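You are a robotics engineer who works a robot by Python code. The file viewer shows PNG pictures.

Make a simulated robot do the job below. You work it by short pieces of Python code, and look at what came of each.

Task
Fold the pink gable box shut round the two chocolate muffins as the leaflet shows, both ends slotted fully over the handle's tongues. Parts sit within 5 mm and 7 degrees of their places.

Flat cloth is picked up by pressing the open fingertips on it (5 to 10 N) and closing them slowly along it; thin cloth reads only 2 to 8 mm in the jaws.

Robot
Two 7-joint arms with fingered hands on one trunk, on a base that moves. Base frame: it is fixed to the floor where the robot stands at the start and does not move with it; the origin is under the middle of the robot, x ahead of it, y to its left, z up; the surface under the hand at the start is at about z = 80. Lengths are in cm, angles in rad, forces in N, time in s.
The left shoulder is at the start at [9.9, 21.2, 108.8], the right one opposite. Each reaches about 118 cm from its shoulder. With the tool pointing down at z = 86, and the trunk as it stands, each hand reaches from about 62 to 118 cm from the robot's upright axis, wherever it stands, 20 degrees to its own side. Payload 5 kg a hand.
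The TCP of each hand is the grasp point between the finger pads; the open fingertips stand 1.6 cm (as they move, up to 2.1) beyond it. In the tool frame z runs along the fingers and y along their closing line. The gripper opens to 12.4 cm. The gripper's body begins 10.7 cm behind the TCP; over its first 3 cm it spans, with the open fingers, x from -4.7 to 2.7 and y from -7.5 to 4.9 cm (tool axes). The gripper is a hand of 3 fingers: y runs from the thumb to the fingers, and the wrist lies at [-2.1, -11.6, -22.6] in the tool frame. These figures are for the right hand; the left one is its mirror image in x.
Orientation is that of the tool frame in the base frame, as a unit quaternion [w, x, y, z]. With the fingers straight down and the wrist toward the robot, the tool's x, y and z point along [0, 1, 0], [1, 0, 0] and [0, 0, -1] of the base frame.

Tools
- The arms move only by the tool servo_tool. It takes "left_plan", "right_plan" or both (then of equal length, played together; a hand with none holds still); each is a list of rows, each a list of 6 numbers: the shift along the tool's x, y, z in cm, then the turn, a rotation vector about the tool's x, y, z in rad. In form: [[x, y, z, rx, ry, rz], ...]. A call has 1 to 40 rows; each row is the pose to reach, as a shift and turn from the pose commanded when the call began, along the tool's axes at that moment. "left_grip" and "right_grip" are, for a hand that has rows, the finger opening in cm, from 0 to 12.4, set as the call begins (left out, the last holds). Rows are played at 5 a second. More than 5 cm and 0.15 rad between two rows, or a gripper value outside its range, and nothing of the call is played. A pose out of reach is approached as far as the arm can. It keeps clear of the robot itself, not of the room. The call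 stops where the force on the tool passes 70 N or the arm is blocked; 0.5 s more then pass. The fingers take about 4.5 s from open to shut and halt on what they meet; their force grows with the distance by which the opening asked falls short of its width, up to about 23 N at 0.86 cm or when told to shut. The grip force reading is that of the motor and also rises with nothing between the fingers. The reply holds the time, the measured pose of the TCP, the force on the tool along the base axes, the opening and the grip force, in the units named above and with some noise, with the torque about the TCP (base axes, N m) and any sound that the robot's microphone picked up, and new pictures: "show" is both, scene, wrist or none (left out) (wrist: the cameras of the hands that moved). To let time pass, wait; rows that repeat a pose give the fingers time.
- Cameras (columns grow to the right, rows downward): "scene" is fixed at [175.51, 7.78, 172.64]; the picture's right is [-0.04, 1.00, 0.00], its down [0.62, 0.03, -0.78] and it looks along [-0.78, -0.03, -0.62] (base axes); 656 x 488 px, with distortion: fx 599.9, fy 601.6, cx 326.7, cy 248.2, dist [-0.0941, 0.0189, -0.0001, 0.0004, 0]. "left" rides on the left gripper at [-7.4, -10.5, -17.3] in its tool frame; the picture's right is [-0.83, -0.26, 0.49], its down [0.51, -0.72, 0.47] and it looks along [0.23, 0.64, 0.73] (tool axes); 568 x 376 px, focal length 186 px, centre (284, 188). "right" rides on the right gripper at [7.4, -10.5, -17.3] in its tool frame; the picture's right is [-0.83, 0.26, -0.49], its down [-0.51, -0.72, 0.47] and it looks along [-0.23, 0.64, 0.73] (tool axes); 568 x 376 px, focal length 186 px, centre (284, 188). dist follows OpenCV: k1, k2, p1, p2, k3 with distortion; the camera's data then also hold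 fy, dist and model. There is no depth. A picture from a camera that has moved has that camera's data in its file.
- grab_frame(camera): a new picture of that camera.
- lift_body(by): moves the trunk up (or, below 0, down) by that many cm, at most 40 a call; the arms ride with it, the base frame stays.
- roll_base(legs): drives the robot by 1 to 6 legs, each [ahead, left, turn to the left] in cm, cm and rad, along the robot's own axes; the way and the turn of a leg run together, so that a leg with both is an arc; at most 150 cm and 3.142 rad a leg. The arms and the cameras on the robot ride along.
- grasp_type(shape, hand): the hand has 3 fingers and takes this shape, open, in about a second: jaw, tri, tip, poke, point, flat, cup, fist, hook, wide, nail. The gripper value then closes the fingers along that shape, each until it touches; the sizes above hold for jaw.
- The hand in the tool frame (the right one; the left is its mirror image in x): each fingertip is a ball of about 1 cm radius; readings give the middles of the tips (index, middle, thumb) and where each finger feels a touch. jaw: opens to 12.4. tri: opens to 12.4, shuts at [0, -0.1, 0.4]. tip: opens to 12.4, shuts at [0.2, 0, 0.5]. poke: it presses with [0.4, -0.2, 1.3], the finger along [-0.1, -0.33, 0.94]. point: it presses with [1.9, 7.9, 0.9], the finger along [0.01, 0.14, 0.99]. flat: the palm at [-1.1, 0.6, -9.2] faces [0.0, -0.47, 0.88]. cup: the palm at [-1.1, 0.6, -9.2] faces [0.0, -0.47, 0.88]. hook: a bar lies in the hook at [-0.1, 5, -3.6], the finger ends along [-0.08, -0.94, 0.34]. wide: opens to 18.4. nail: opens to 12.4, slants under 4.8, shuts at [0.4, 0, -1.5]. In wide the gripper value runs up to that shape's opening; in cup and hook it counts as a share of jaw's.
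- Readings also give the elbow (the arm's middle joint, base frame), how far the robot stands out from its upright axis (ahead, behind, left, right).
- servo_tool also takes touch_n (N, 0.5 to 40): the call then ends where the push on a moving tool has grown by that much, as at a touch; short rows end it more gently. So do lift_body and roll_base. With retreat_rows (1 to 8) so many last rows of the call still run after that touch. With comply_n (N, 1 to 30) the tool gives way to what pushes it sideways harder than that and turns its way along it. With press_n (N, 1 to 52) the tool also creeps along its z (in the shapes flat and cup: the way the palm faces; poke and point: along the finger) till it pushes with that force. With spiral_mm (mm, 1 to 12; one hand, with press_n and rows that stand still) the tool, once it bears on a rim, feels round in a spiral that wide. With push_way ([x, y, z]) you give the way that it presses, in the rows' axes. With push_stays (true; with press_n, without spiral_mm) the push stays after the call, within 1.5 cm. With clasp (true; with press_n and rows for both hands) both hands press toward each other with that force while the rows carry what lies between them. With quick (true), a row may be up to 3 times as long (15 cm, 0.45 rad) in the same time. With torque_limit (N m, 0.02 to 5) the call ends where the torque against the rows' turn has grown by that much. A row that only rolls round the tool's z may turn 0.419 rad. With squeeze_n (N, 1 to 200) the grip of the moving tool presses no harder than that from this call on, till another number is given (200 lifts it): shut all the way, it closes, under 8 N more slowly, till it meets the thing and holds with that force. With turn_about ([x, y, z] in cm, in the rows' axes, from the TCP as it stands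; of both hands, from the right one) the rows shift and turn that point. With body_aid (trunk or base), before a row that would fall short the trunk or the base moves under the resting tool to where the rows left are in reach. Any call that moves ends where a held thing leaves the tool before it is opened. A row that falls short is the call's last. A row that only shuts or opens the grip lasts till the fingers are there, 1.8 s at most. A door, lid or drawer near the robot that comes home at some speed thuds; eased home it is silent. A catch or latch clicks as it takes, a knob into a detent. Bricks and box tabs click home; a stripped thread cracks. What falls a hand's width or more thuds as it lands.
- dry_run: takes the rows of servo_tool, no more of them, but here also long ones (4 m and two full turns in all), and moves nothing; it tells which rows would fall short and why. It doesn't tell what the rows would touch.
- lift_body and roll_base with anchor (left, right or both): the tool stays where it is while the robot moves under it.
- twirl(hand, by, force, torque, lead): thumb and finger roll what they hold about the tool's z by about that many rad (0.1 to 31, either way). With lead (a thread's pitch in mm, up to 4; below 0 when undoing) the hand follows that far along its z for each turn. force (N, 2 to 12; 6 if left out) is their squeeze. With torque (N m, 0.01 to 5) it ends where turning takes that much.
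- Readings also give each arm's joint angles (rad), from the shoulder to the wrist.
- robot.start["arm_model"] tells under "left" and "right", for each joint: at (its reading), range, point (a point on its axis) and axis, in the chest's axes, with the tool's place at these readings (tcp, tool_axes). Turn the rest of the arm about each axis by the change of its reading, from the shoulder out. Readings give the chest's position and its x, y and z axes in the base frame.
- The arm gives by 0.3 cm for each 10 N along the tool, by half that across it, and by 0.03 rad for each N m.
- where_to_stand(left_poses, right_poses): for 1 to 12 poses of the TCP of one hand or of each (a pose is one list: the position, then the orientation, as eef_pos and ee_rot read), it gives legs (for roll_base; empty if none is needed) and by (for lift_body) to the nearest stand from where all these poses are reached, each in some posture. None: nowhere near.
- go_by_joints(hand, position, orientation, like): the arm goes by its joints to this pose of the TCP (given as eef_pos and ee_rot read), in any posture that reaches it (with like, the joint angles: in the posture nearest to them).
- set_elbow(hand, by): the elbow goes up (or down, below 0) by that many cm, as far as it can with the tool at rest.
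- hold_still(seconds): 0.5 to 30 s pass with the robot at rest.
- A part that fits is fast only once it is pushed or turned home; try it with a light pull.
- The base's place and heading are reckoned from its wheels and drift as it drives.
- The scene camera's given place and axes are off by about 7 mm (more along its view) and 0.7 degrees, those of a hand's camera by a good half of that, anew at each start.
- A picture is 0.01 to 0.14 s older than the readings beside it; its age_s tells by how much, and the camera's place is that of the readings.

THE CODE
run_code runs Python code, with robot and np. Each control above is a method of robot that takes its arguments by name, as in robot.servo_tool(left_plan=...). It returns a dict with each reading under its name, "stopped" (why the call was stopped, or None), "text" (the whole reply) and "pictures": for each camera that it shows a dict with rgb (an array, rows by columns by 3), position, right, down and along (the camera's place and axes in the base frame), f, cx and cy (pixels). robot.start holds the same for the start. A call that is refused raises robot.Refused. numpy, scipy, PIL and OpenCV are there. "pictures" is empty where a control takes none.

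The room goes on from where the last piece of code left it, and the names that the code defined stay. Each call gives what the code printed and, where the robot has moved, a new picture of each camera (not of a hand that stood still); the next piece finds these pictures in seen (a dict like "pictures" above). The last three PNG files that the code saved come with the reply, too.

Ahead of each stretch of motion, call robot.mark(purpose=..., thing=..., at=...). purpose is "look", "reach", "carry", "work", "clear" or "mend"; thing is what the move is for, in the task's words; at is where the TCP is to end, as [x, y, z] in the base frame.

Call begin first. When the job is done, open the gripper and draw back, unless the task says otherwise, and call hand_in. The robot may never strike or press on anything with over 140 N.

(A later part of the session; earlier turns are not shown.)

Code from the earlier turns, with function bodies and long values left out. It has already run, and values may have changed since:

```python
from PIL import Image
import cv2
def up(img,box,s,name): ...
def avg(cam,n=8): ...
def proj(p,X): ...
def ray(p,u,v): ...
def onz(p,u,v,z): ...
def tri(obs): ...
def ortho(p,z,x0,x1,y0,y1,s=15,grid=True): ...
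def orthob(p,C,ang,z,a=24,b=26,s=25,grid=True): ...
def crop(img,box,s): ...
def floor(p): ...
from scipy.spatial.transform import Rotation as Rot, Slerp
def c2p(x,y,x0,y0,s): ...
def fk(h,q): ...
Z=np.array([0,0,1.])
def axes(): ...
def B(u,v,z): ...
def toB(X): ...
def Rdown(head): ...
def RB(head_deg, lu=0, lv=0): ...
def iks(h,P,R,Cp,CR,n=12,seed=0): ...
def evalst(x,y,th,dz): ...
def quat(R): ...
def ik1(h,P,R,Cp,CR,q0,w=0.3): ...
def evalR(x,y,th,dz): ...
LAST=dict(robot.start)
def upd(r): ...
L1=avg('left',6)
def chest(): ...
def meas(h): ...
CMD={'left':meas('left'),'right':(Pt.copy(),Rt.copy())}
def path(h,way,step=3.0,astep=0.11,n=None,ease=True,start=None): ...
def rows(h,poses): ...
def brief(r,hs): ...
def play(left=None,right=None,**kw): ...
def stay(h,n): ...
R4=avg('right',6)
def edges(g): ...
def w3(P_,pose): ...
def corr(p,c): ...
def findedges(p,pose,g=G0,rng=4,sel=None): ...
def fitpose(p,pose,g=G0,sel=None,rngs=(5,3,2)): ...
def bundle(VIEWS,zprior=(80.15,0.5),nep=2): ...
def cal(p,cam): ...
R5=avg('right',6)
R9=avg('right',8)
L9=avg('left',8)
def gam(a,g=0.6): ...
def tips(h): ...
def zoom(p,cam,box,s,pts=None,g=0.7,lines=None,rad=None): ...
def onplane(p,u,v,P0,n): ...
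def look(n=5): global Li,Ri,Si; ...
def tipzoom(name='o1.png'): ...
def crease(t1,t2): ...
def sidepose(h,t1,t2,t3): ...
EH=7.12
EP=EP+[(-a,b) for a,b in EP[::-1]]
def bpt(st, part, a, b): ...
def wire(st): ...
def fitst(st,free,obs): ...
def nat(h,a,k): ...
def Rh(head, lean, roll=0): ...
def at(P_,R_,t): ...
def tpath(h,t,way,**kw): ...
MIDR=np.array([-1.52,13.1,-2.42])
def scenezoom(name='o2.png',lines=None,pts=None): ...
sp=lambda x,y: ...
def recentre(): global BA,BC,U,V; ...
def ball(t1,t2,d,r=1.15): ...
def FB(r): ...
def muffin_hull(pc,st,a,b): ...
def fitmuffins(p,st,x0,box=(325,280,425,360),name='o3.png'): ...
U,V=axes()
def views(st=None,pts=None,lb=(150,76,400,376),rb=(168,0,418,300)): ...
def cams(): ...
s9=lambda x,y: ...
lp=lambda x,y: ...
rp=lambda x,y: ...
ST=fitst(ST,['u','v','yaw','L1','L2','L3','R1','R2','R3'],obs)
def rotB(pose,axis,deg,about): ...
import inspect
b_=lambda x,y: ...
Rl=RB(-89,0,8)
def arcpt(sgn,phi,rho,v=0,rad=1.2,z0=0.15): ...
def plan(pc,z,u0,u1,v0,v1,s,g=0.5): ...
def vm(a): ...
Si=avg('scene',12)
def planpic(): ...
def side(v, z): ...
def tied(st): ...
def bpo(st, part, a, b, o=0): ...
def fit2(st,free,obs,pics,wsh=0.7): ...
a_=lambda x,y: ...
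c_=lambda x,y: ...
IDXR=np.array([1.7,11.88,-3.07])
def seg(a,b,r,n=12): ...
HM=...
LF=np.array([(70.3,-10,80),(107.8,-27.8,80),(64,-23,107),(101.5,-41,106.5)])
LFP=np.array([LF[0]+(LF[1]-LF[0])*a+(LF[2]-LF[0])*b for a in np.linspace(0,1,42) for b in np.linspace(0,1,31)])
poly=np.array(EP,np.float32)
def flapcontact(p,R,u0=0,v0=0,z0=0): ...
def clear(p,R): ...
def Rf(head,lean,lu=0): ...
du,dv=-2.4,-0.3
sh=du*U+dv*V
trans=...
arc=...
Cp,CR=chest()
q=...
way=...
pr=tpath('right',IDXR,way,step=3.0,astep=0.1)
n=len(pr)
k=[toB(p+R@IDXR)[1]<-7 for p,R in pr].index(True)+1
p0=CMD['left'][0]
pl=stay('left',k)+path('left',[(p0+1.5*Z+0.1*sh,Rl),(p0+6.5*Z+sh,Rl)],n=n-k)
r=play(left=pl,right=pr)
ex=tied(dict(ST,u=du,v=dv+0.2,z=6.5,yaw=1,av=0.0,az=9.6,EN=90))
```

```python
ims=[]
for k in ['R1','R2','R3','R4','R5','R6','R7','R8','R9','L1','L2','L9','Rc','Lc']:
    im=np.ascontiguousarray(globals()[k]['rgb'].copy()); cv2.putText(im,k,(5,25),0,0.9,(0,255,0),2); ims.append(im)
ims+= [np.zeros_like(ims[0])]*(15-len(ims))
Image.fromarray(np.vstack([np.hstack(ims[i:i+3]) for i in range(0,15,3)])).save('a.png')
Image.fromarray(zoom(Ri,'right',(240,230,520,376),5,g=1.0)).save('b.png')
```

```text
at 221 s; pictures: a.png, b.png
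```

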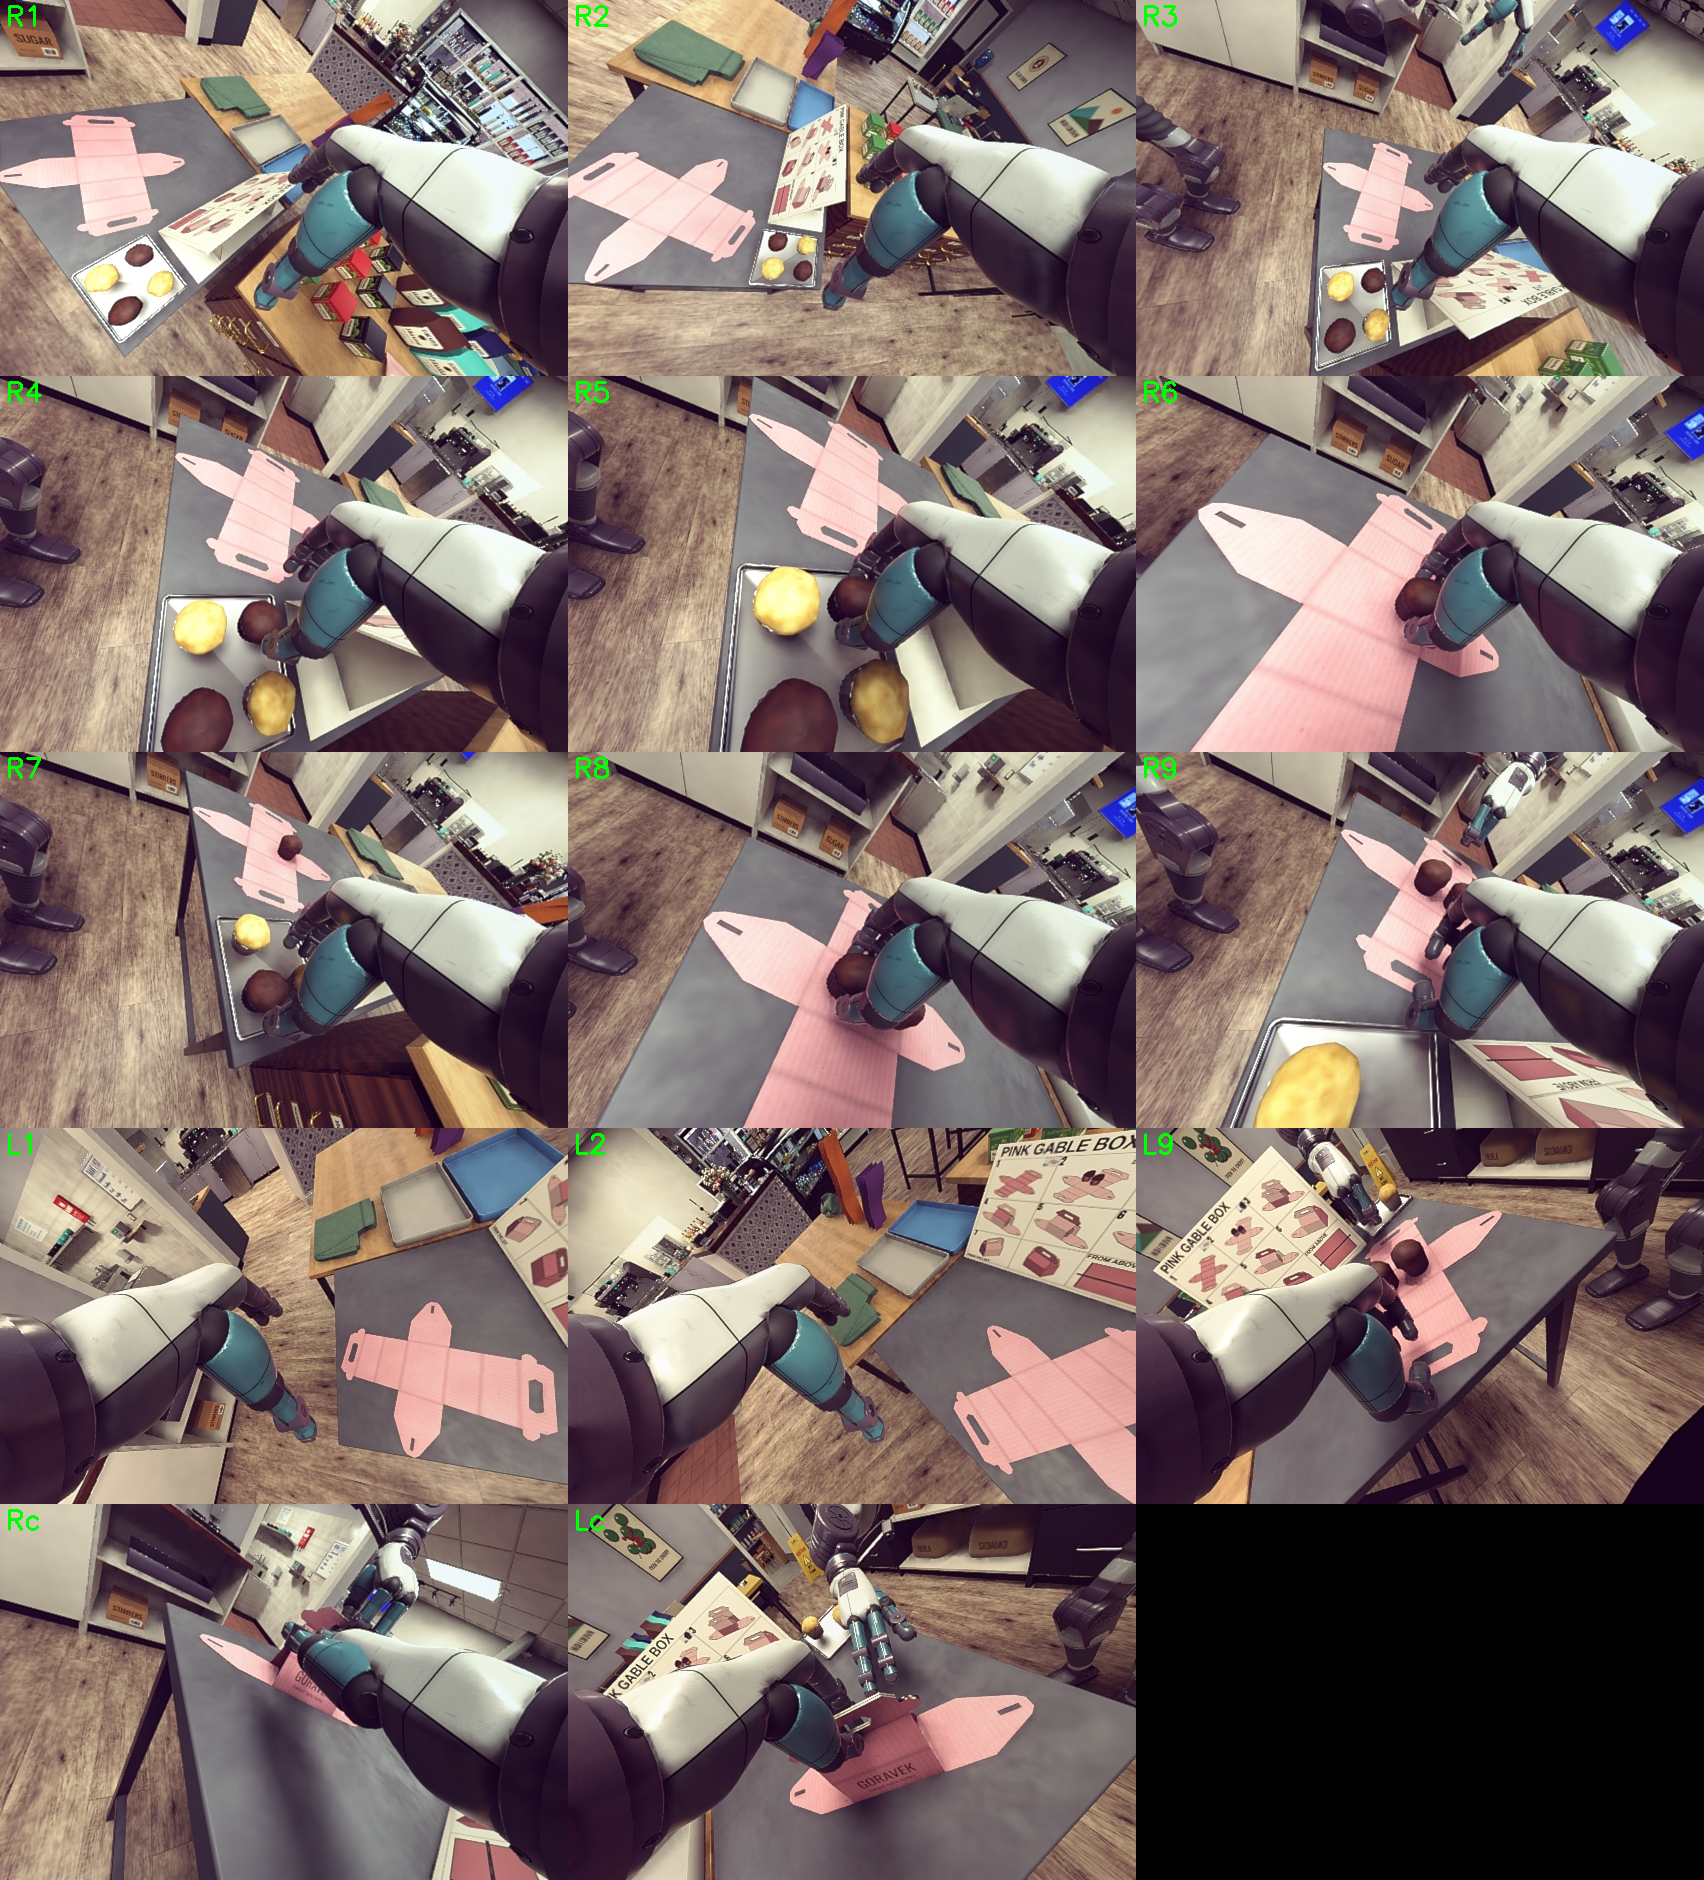

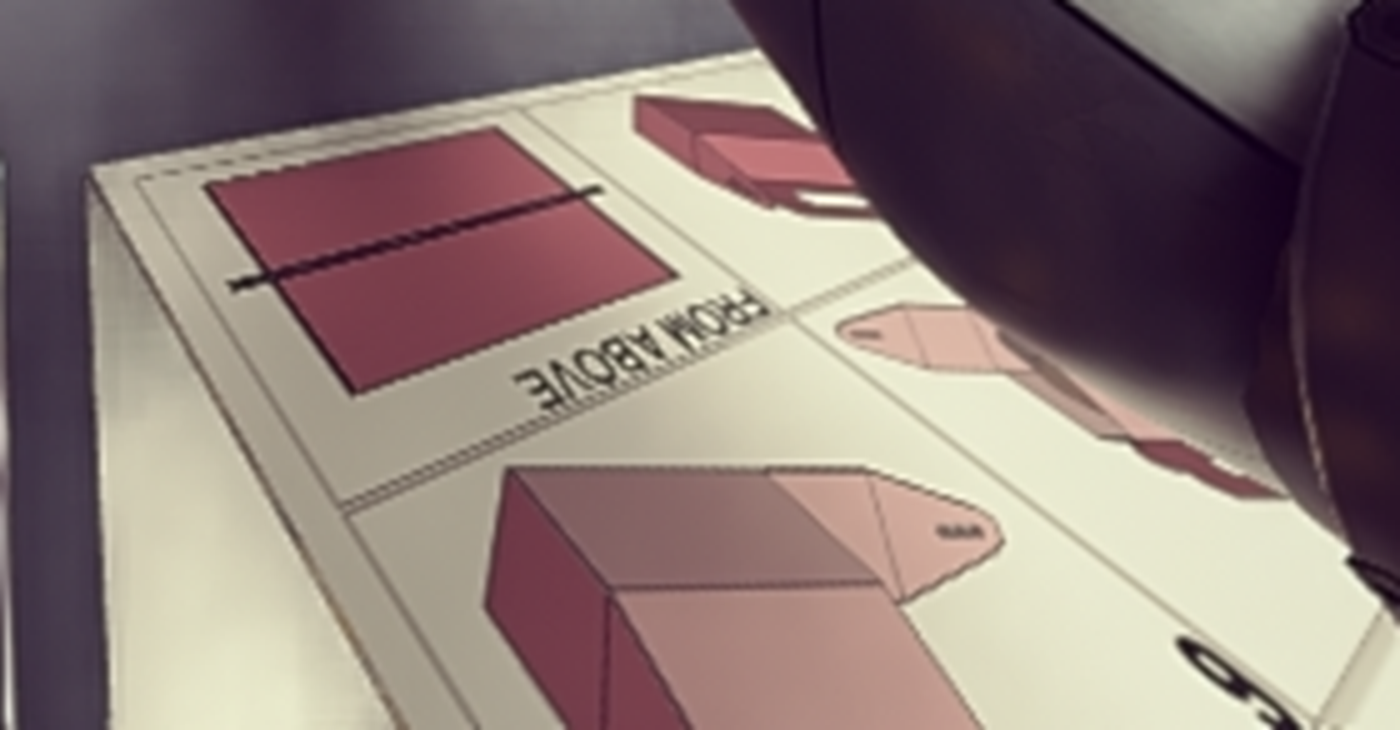

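```python
def patch(pc,C,e1,e2,h=3,s=80,g=0.8):
    a=np.arange(-h,h,1/s); aa,bb=np.meshgrid(a,-a)
    px=proj(pc,(C+aa[...,None]*e1+bb[...,None]*e2).reshape(-1,3)).reshape(aa.shape+(2,)).astype(np.float32)
    return np.ascontiguousarray(gam(cv2.remap(pc['rgb'],px[...,0],px[...,1],cv2.INTER_LANCZOS4),g))
U0=np.array([np.cos(-0.761),np.sin(-0.761),0]);V0=np.cross(Z,U0)
out=[]
for pic_,cam,uv,sg in[(R9,'right',(228,190),-1),(R5,'right',(228,139),-1),(R4,'right',(215,170),-1),(L9,'left',(344,198),1),(L1,'left',(531,232),1),(L1,'left',(534,307),1)]:
    pc=cal(pic_,cam); C=onz(pc,*uv,80.15) if len(inspect.signature(onz).parameters)>3 else onz(pc,uv,80.15)
    out.append(patch(pc,C,U0,sg*V0))
Image.fromarray(np.vstack([np.hstack(out[:3]),np.hstack(out[3:])])).save('a.png')
```

```text
at 221 s; pictures: a.png
```

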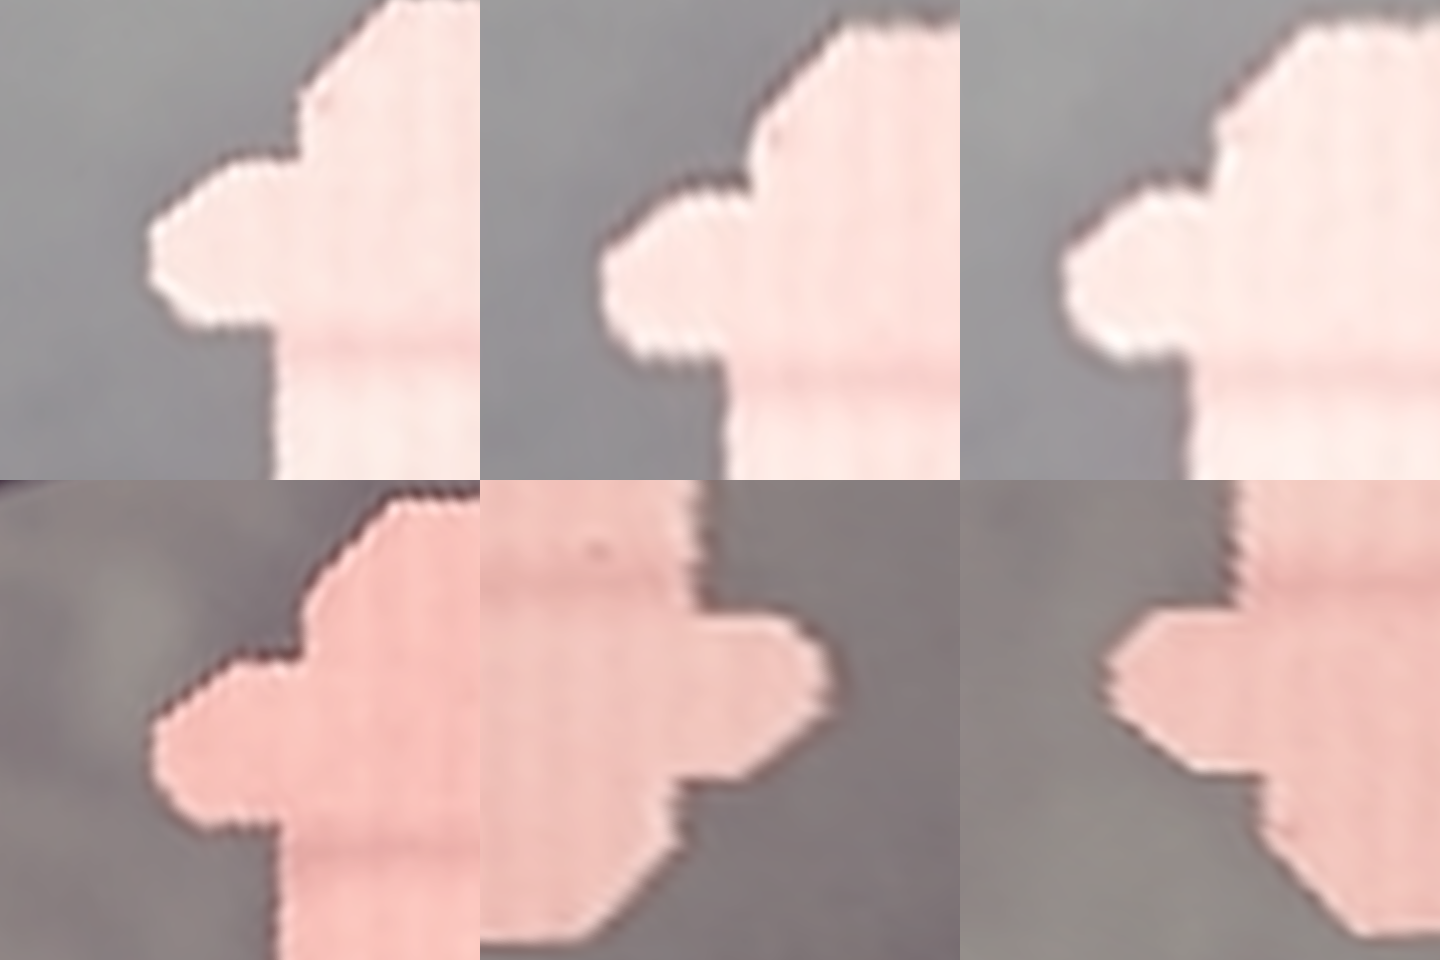

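```python
ST.update(tied(dict(ST,u=-2.5,v=-0.15,z=6.55,yaw=1.4,av=0,az=9.6,EN=90,d=0.15))); recentre()
Ra=Rf(90,-4,-8)
way=[(B(16.8,-6.3,2.5),Rf(87,-15,-8)),(B(17.9,-0.3,2.05),Ra)]
pr=tpath('right',IDXR,way,step=1.8,astep=0.07)
for p,R in pr: print(np.round(toB(p+R@IDXR),1),np.round(toB(p+R@MIDR),1),np.round(toB(p+R@HM['th'][0][0]),1),clear(p,R)['wr'],flapcontact(p,R,0,0,6.55))
for u,z in[(16.9,3.5),(15.6,0.35)]:
    p,R=at(B(u,-0.3,2.05),Ra,IDXR); print(u,z,flapcontact(p,R,0,0,z),np.round(toB(p+R@HM['th'][0][0]),1))
print(robot.dry_run(right_plan=rows('right',pr))['text'].split('\n')[0])
```

```text
box [82.3  14.91 79.93] -0.75
[ 10.2 -10.    4.8] [13.7 -9.7  4.3] [  5.7 -13.2   8.3] 6.9 (-99, None, None)
[11.6 -9.7  4.3] [15.  -9.3  3.8] [  7.1 -13.    7.8] 6.5 (-99, None, None)
[13.1 -9.1  3.7] [16.5 -8.6  3.2] [  8.7 -12.5   7.2] 6.2 (-99, None, None)
[14.6 -8.2  3.2] [18.  -7.6  2.7] [ 10.3 -11.8   6.6] 6.2 (-99, None, None)
[15.9 -7.1  2.7] [19.3 -6.3  2.2] [ 11.8 -10.8   6.1] 6.5 (-99, None, None)
[17.1 -5.9  2.4] [20.5 -5.   2. ] [13.1 -9.9  5.8] 6.4 (-99, None, None)
[17.8 -4.4  2.2] [21.1 -3.4  1.8] [13.9 -8.6  5.4] 5.7 (-99, None, None)
[18.  -2.7  2.1] [21.3 -1.6  1.8] [14.1 -7.2  5. ] 5.5 (np.float64(-17.0), ('idx', 1), (np.float64(11.6), np.float64(-2.9), 0.9))
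[18.  -1.3  2.1] [21.3 -0.2  1.8] [14.2 -5.9  4.8] 5.6 (np.float64(-7.0), ('idx', 9), (np.float64(10.9), np.float64(-3.1), 0.8))
[17.9 -0.3  2. ] [21.2  0.9  1.8] [14.2 -5.   4.7] 5.7 (np.float64(-1.0), ('idx', 14), (np.float64(10.6), np.float64(-3.3), 0.8))
16.9 3.5 (np.float64(22.0), ('th', 0), (np.float64(6.0), np.float64(-5.0), 0.6)) [13.2 -5.   4.7]
15.6 0.35 (np.float64(53.0), ('th', 0), (np.float64(6.2), np.float64(-5.0), 0.6)) [11.9 -5.   4.7]
every row is in reach
at 221 s; pictures: scene
```

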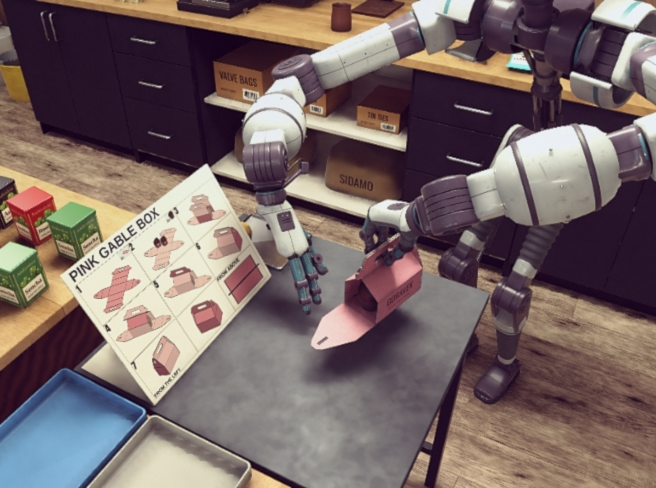

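```python
Ra=Rf(95,-4,-11)
def rep(P,R,z):
    p,R=at(P,R,IDXR); print(np.round(toB(P),1),z,'mid',np.round(toB(p+R@MIDR),1),'th',np.round(toB(p+R@HM['th'][0][0]),1),clear(p,R)['wr'],[np.round(a,1) if not isinstance(a,tuple) else [str(b) for b in a] for a in flapcontact(p,R,0,0,z) if a is not None])
seq=[(B(14.5,-7,2.7),Rf(88,-14,-9),6.55),(B(15.6,-1.5,2.05),Ra,6.55),(B(14.9,-1.5,2.05),Ra,4.5),(B(13.9,-1.5,2.05),Ra,2.5),(B(12.6,-1.5,2.05),Rf(96,-4,-8),0.35),
(B(12.3,-1.5,4.2),Rf(97,-4,-2),0.35),(B(11.8,-1.5,6.8),Rf(99,-4,4),0.35),(B(10.4,-1.5,8.2),Rf(100,-4,7),0.35),(B(8.4,-1.5,8.4),Rf(100,-4,7),0.35)]
for s_ in seq: rep(*s_)
print(robot.dry_run(right_plan=rows('right',[at(P,R,IDXR) for P,R,z in seq]))['text'].split('\n')[0])
```

```text
[14.5 -7.   2.7] 6.55 mid [17.9 -6.1  2.3] th [ 10.5 -11.    6. ] 6.5 [np.int64(-99)]
[15.6 -1.5  2. ] 6.55 mid [18.8 -0.1  1.9] th [12.1 -6.5  4.6] 5.6 [np.float64(-2.0), ['idx', '13'], ['8.4', '-4.2', '0.8']]
[14.9 -1.5  2. ] 4.5 mid [18.1 -0.1  1.9] th [11.4 -6.5  4.6] 5.8 [np.float64(16.0), ['idx', '15'], ['7.6', '-4.7', '0.8']]
[13.9 -1.5  2. ] 2.5 mid [17.1 -0.1  1.9] th [10.4 -6.5  4.6] 6.0 [np.float64(35.0), ['idx', '16'], ['7.3', '-4.9', '0.9']]
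[12.6 -1.5  2. ] 0.35 mid [15.8  0.   1.8] th [ 9.4 -6.5  4.7] 6.0 [np.float64(51.0), ['idx', '13'], ['7.2', '-4.2', '0.3']]
[12.3 -1.5  4.2] 0.35 mid [15.4  0.1  3.6] th [ 9.5 -6.6  7.2] 6.3 [np.float64(57.0), ['idx', '10'], ['8.2', '-3.6', '0.1']]
[11.8 -1.5  6.8] 0.35 mid [14.7  0.2  5.9] th [ 9.5 -6.7 10.1] 6.7 [np.float64(65.0), ['idx', '6'], ['9.2', '-2.7', '0']]
[10.4 -1.5  8.2] 0.35 mid [13.3  0.2  7.1] th [ 8.3 -6.7 11.6] 7.3 [np.float64(76.0), ['idx', '0'], ['8.3', '-1.5', '0']]
[ 8.4 -1.5  8.4] 0.35 mid [11.3  0.2  7.3] th [ 6.3 -6.7 11.8] 7.9 [np.float64(90.0), ['idx', '0'], ['7.9', '-1.5', '0']]
every row is in reach
at 221 s; pictures: scene
```

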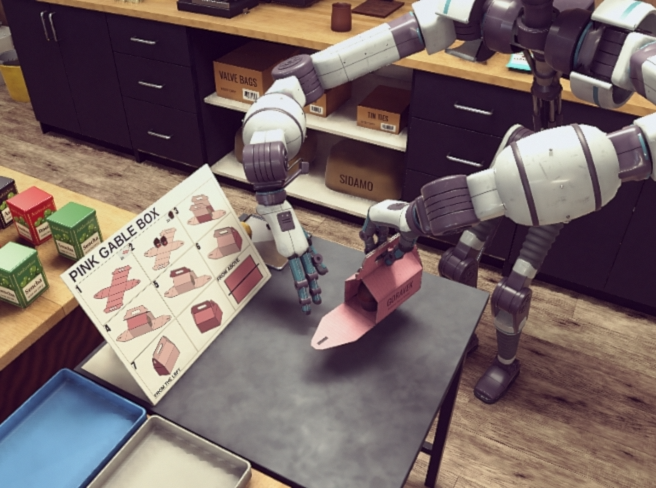

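```python
pr=tpath('right',IDXR,[seq[0][:2],seq[1][:2]],step=2.0,astep=0.08)
robot.mark(purpose='reach',thing='far end flap of the pink gable box',at=[float(a) for a in pr[-1][0]])
r=play(right=pr); FB(r)
PL0=CMD['left'][0]-6.55*Z
print([np.round(toB(t),2) for t in tips('right')])
if not r['stopped'] and np.linalg.norm(r['right_wrist_force'])<2.5:
    pr=tpath('right',IDXR,[(B(14.6,-1.5,2.05),Ra)],n=4); pl=path('left',[(PL0+4.3*Z,Rl)],n=4)
    robot.mark(purpose='work',thing='far end flap of the pink gable box',at=[float(a) for a in pr[-1][0]])
    r=play(left=pl,right=pr); FB(r); print(r['left_moment'])
look(4); views(dict(ST,z=4.3,EF=18),lb=(150,60,450,360))
```

```text
t 223.2 stopped None
  right B [ 18.8  -13.48   0.5 ] pos [86.87 -7.77 80.43] err [-0.02 -0.13  0.12] 0.006 F [-0.5, -0.3, 0.3] gap 11.92 gf 0.0 [[1.7, 11.88, -3.07], [-1.45, 13.09, -2.37], [5.04, 6.96, -5.85]]
  > left_touch: [[-0.77, 0.3, 0.27], [1.41, 0.22, 0.49], [0.0, -0.21, 0.25]]
  > right joints allow a turn about the tool's z of: [1.92, -0.873]
left F box [ 0.73  0.54 -2.4 ]
right F box [-0.16 -0.56  0.3 ]
[array([15.72, -1.61,  2.21]), array([18.85, -0.19,  2.  ]), array([12.26, -6.59,  4.72])]
t 224.5 stopped None
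  left B [ 0.02 -0.11 15.14] pos [82.24 14.81 95.07] err [-0.12 -0.31  0.14] 0.005 F [-1.2, -0.2, -2.0] gap 0.42 gf 20.4 [[-0.78, 0.97, 0.41], [1.45, 0.95, 0.48], [-0.03, -1.0, 0.13]]
  right B [ 17.75 -13.42   0.56] pos [86.15 -7.01 80.49] err [-0.01 -0.06  0.18] 0.006 F [0.0, -0.6, -0.4] gap 11.92 gf 0.0 [[1.63, 11.77, -2.93], [-1.45, 13.09, -2.37], [5.04, 6.96, -5.85]]
  > left_touch: [[-0.83, 0.31, 0.34], [1.44, 0.22, 0.41], [-0.03, -0.18, 0.45]]
  > right_touch: [[1.84, 9.63, -6.68], -, -]
  > left joints allow a turn about the tool's z of: [5.411, -0.524]
  > right joints allow a turn about the tool's z of: [1.92, -1.222]
left F box [-0.74 -0.96 -2.  ]
right F box [ 0.41 -0.44 -0.4 ]
[0.03, -0.02, 0.06]
at 224 s; pictures: scene, right, left, o1.png, o2.png
```

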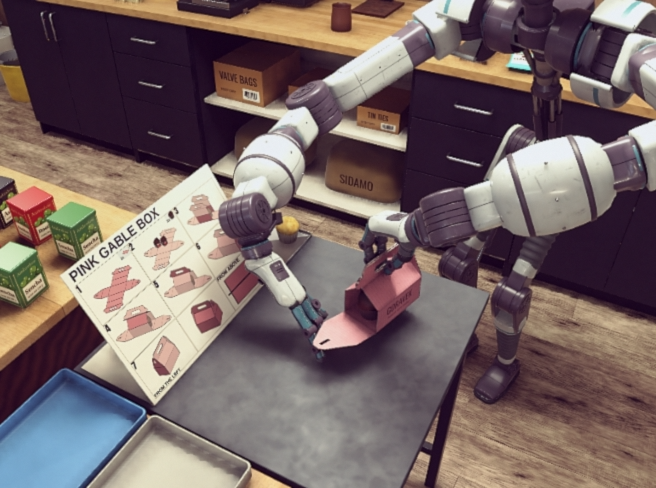

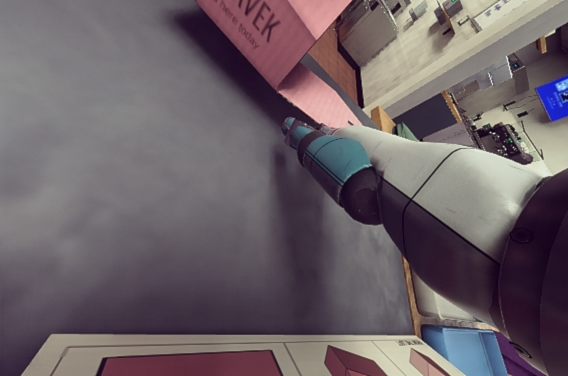

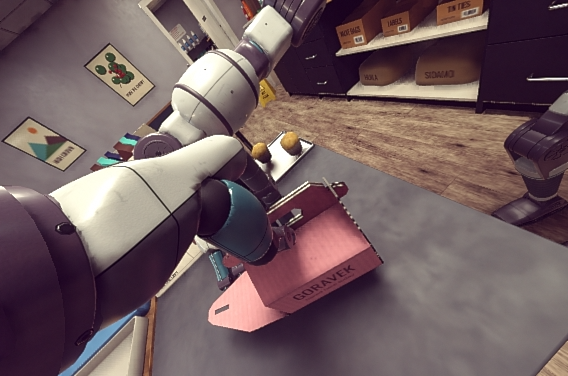

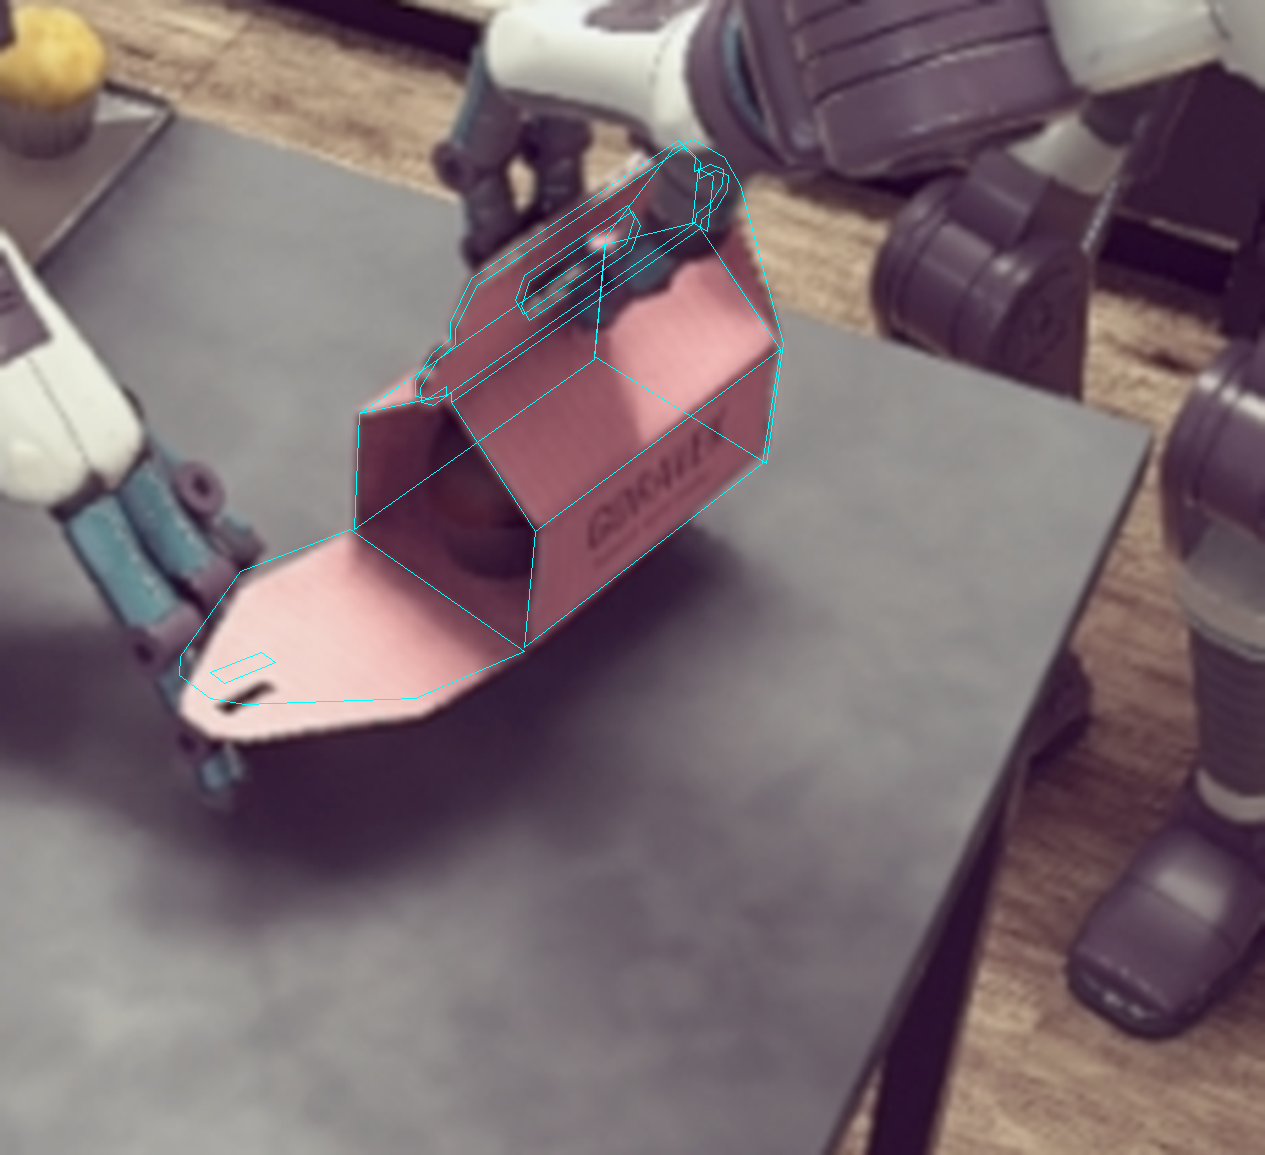

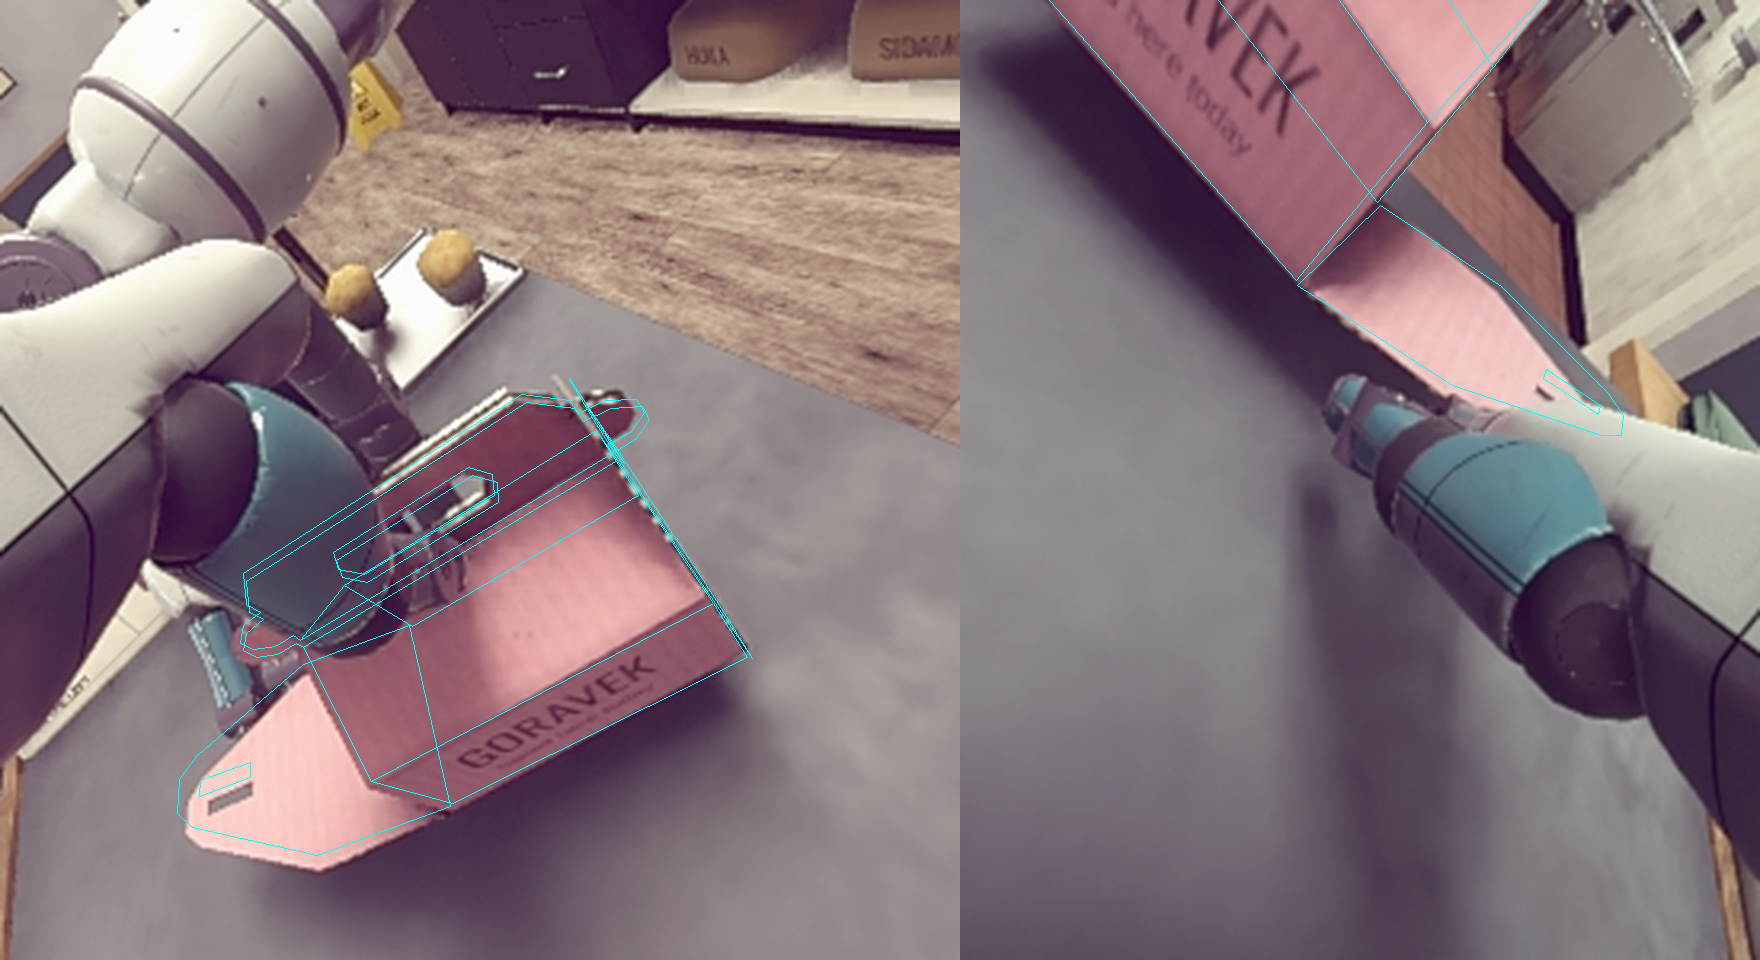

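```python
pr=tpath('right',IDXR,[(B(13.8,-1.4,2.05),Ra),(B(12.6,-1.3,2.2),Rf(96,-4,-8))],n=7,ease=False)
c0=CMD['right']; CMD['right']=pr[-1]
pr2=tpath('right',IDXR,[(B(12.3,-1.3,4.2),Rf(97,-4,-2)),(B(11.8,-1.3,6.8),Rf(99,-4,4)),(B(11.0,-1.3,8.0),Rf(100,-4,7))],n=7); CMD['right']=c0
pl=path('left',[(PL0+0.4*Z,Rl)],n=7); pl+=[pl[-1]]*7
robot.mark(purpose='work',thing='far end flap of the pink gable box',at=[float(a) for a in pr2[-1][0]])
r=play(left=pl,right=pr+pr2); FB(r); print(r['left_moment'])
print([np.round(toB(t),2) for t in tips('right')])
look(6); views(dict(ST,z=0.5,EF=70),lb=(150,60,450,360))
```

```text
t 227.8 stopped None
  left B [ 0.21  0.11 11.33] pos [82.53 14.84 91.26] err [ 0.17 -0.28  0.23] 0.005 F [-0.2, 0.2, -1.0] gap 0.41 gf 20.1 [[-0.78, 0.97, 0.41], [1.41, 0.75, 0.31], [-0.03, -1.0, 0.13]]
  right B [ 14.49 -12.89   5.5 ] pos [84.12 -4.4  85.43] err [ 0.01 -0.02  0.18] 0.004 F [0.4, -1.1, -0.4] gap 0.03 gf 0.1 [[1.63, 11.6, -2.6], [-1.45, 13.09, -2.37], [5.04, 6.96, -5.85]]
  > left_touch: [[-0.78, 0.3, 0.34], [1.32, 0.26, 0.56], [0.09, -0.21, 0.43]]
  > right_touch: [[2.35, 10.6, -3.82], -, -]
  > left joints allow a turn about the tool's z of: [5.411, -0.524]
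  > right joints allow a turn about the tool's z of: [3.84, -0.524]
left F box [-0.28  0.01 -1.  ]
right F box [ 1.04 -0.53 -0.4 ]
[-0.05, -0.02, 0.04]
[array([11.08, -1.59,  7.67]), array([13.79,  0.39,  7.  ]), array([ 8.94, -6.51, 11.54])]
at 228 s; pictures: scene, right, left, o1.png, o2.png
```

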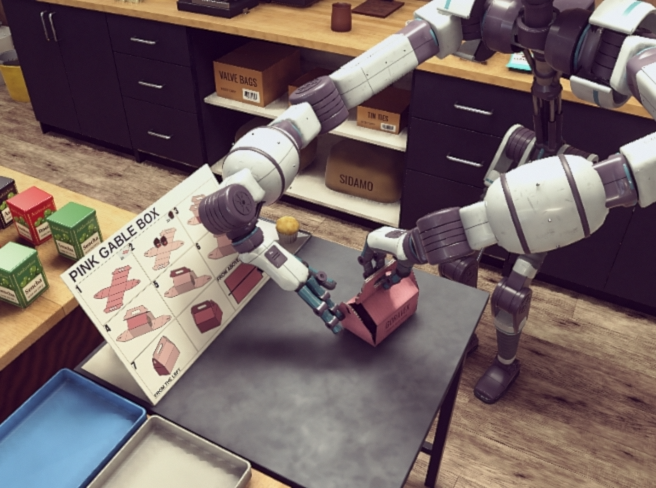

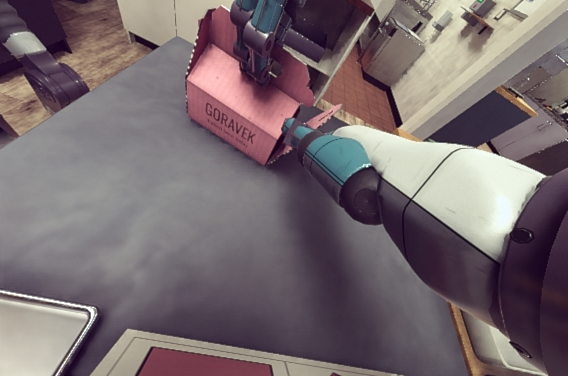

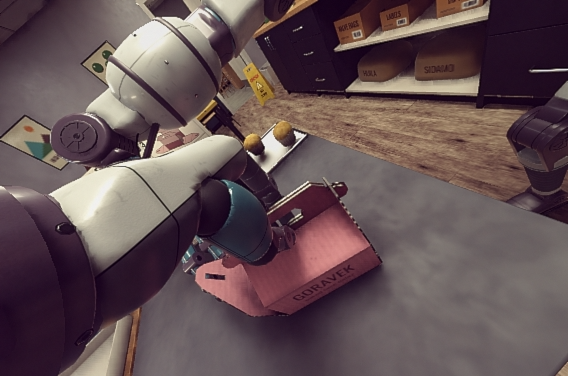

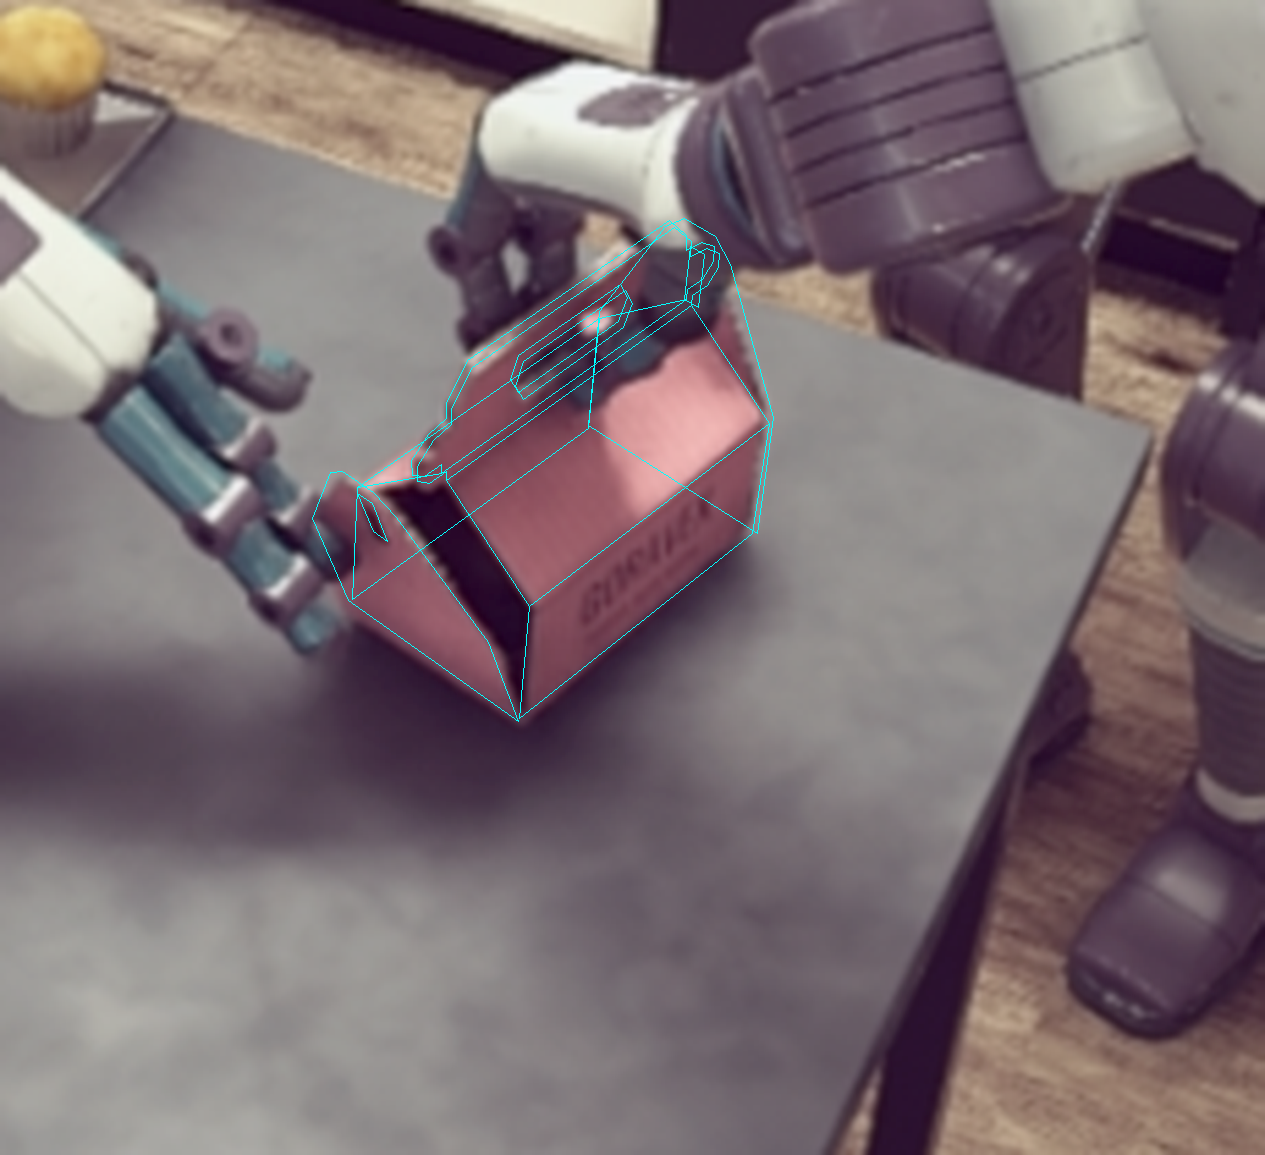

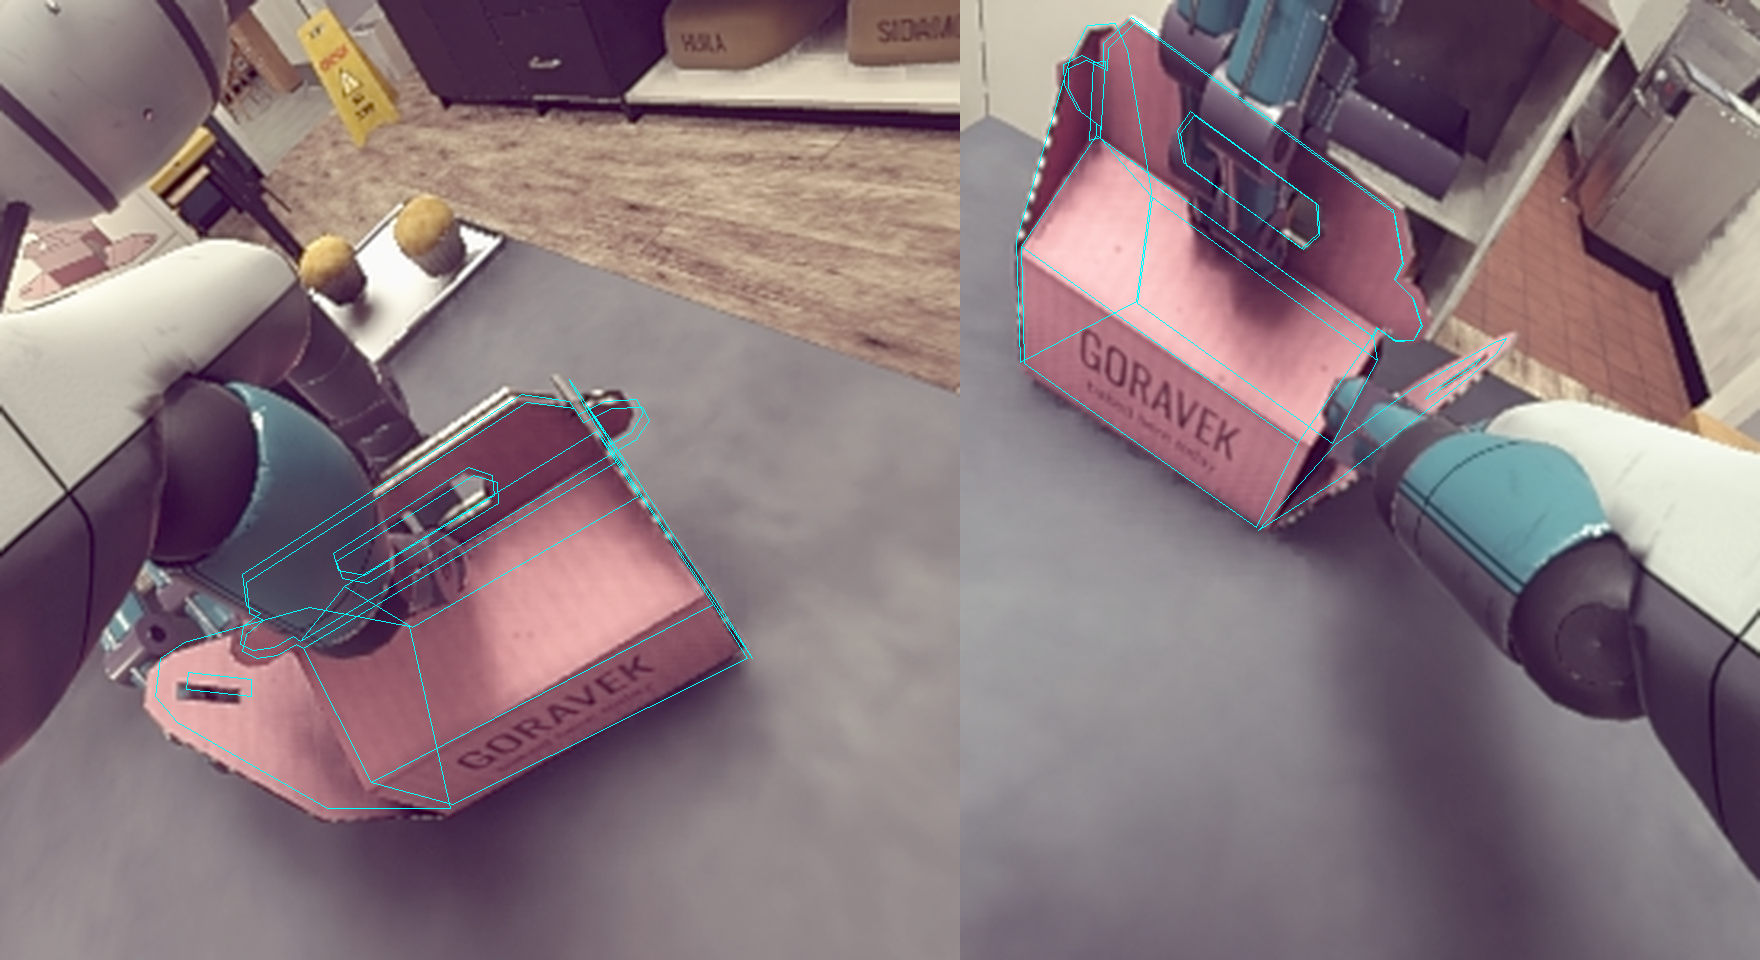

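```python
Re=Rf(100,-4,7)
pr=tpath('right',IDXR,[(B(10.0,-1.3,8.4),Re),(B(9.0,-1.3,8.5),Re)],n=8,ease=False)
robot.mark(purpose='work',thing='far end flap over the tongues',at=[float(a) for a in pr[-1][0]])
r=play(right=pr,touch_n=2); FB(r); print(r['left_moment'])
print([np.round(toB(t),2) for t in tips('right')])
look(8)
def trio():
    Image.fromarray(zoom(Si,'scene',(320,255,440,355),9,g=0.6)).save('a.png')
    Image.fromarray(zoom(Ri,'right',(170,0,370,180),6,g=0.7)).save('b.png')
    Image.fromarray(zoom(Li,'left',(180,165,395,325),6,g=0.7)).save('c.png')
trio()
```

```text
t 229.9 stopped None
  right B [ 12.41 -12.92   6.06] pos [82.58 -3.01 85.99] err [-0.07  0.01  0.24] 0.004 F [0.8, -0.8, 0.4] gap 0.03 gf 0.1 [[1.62, 11.93, -2.96], [-1.45, 13.09, -2.37], [5.04, 6.96, -5.85]]
  > left_touch: [[-0.8, 0.25, 0.34], [1.37, 0.15, 0.45], [0.04, -0.19, 0.38]]
  > right_touch: [[2.49, 12.04, -3.02], -, -]
  > right joints allow a turn about the tool's z of: [4.189, -0.698]
left F box [-0.15 -0.14 -2.3 ]
right F box [ 1.13 -0.04  0.4 ]
[0.06, 0.02, -0.01]
[array([ 9.02, -1.27,  8.57]), array([11.75,  0.36,  7.57]), array([ 6.87, -6.53, 12.1 ])]
at 230 s; pictures: scene, right, a.png, b.png, c.png
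```

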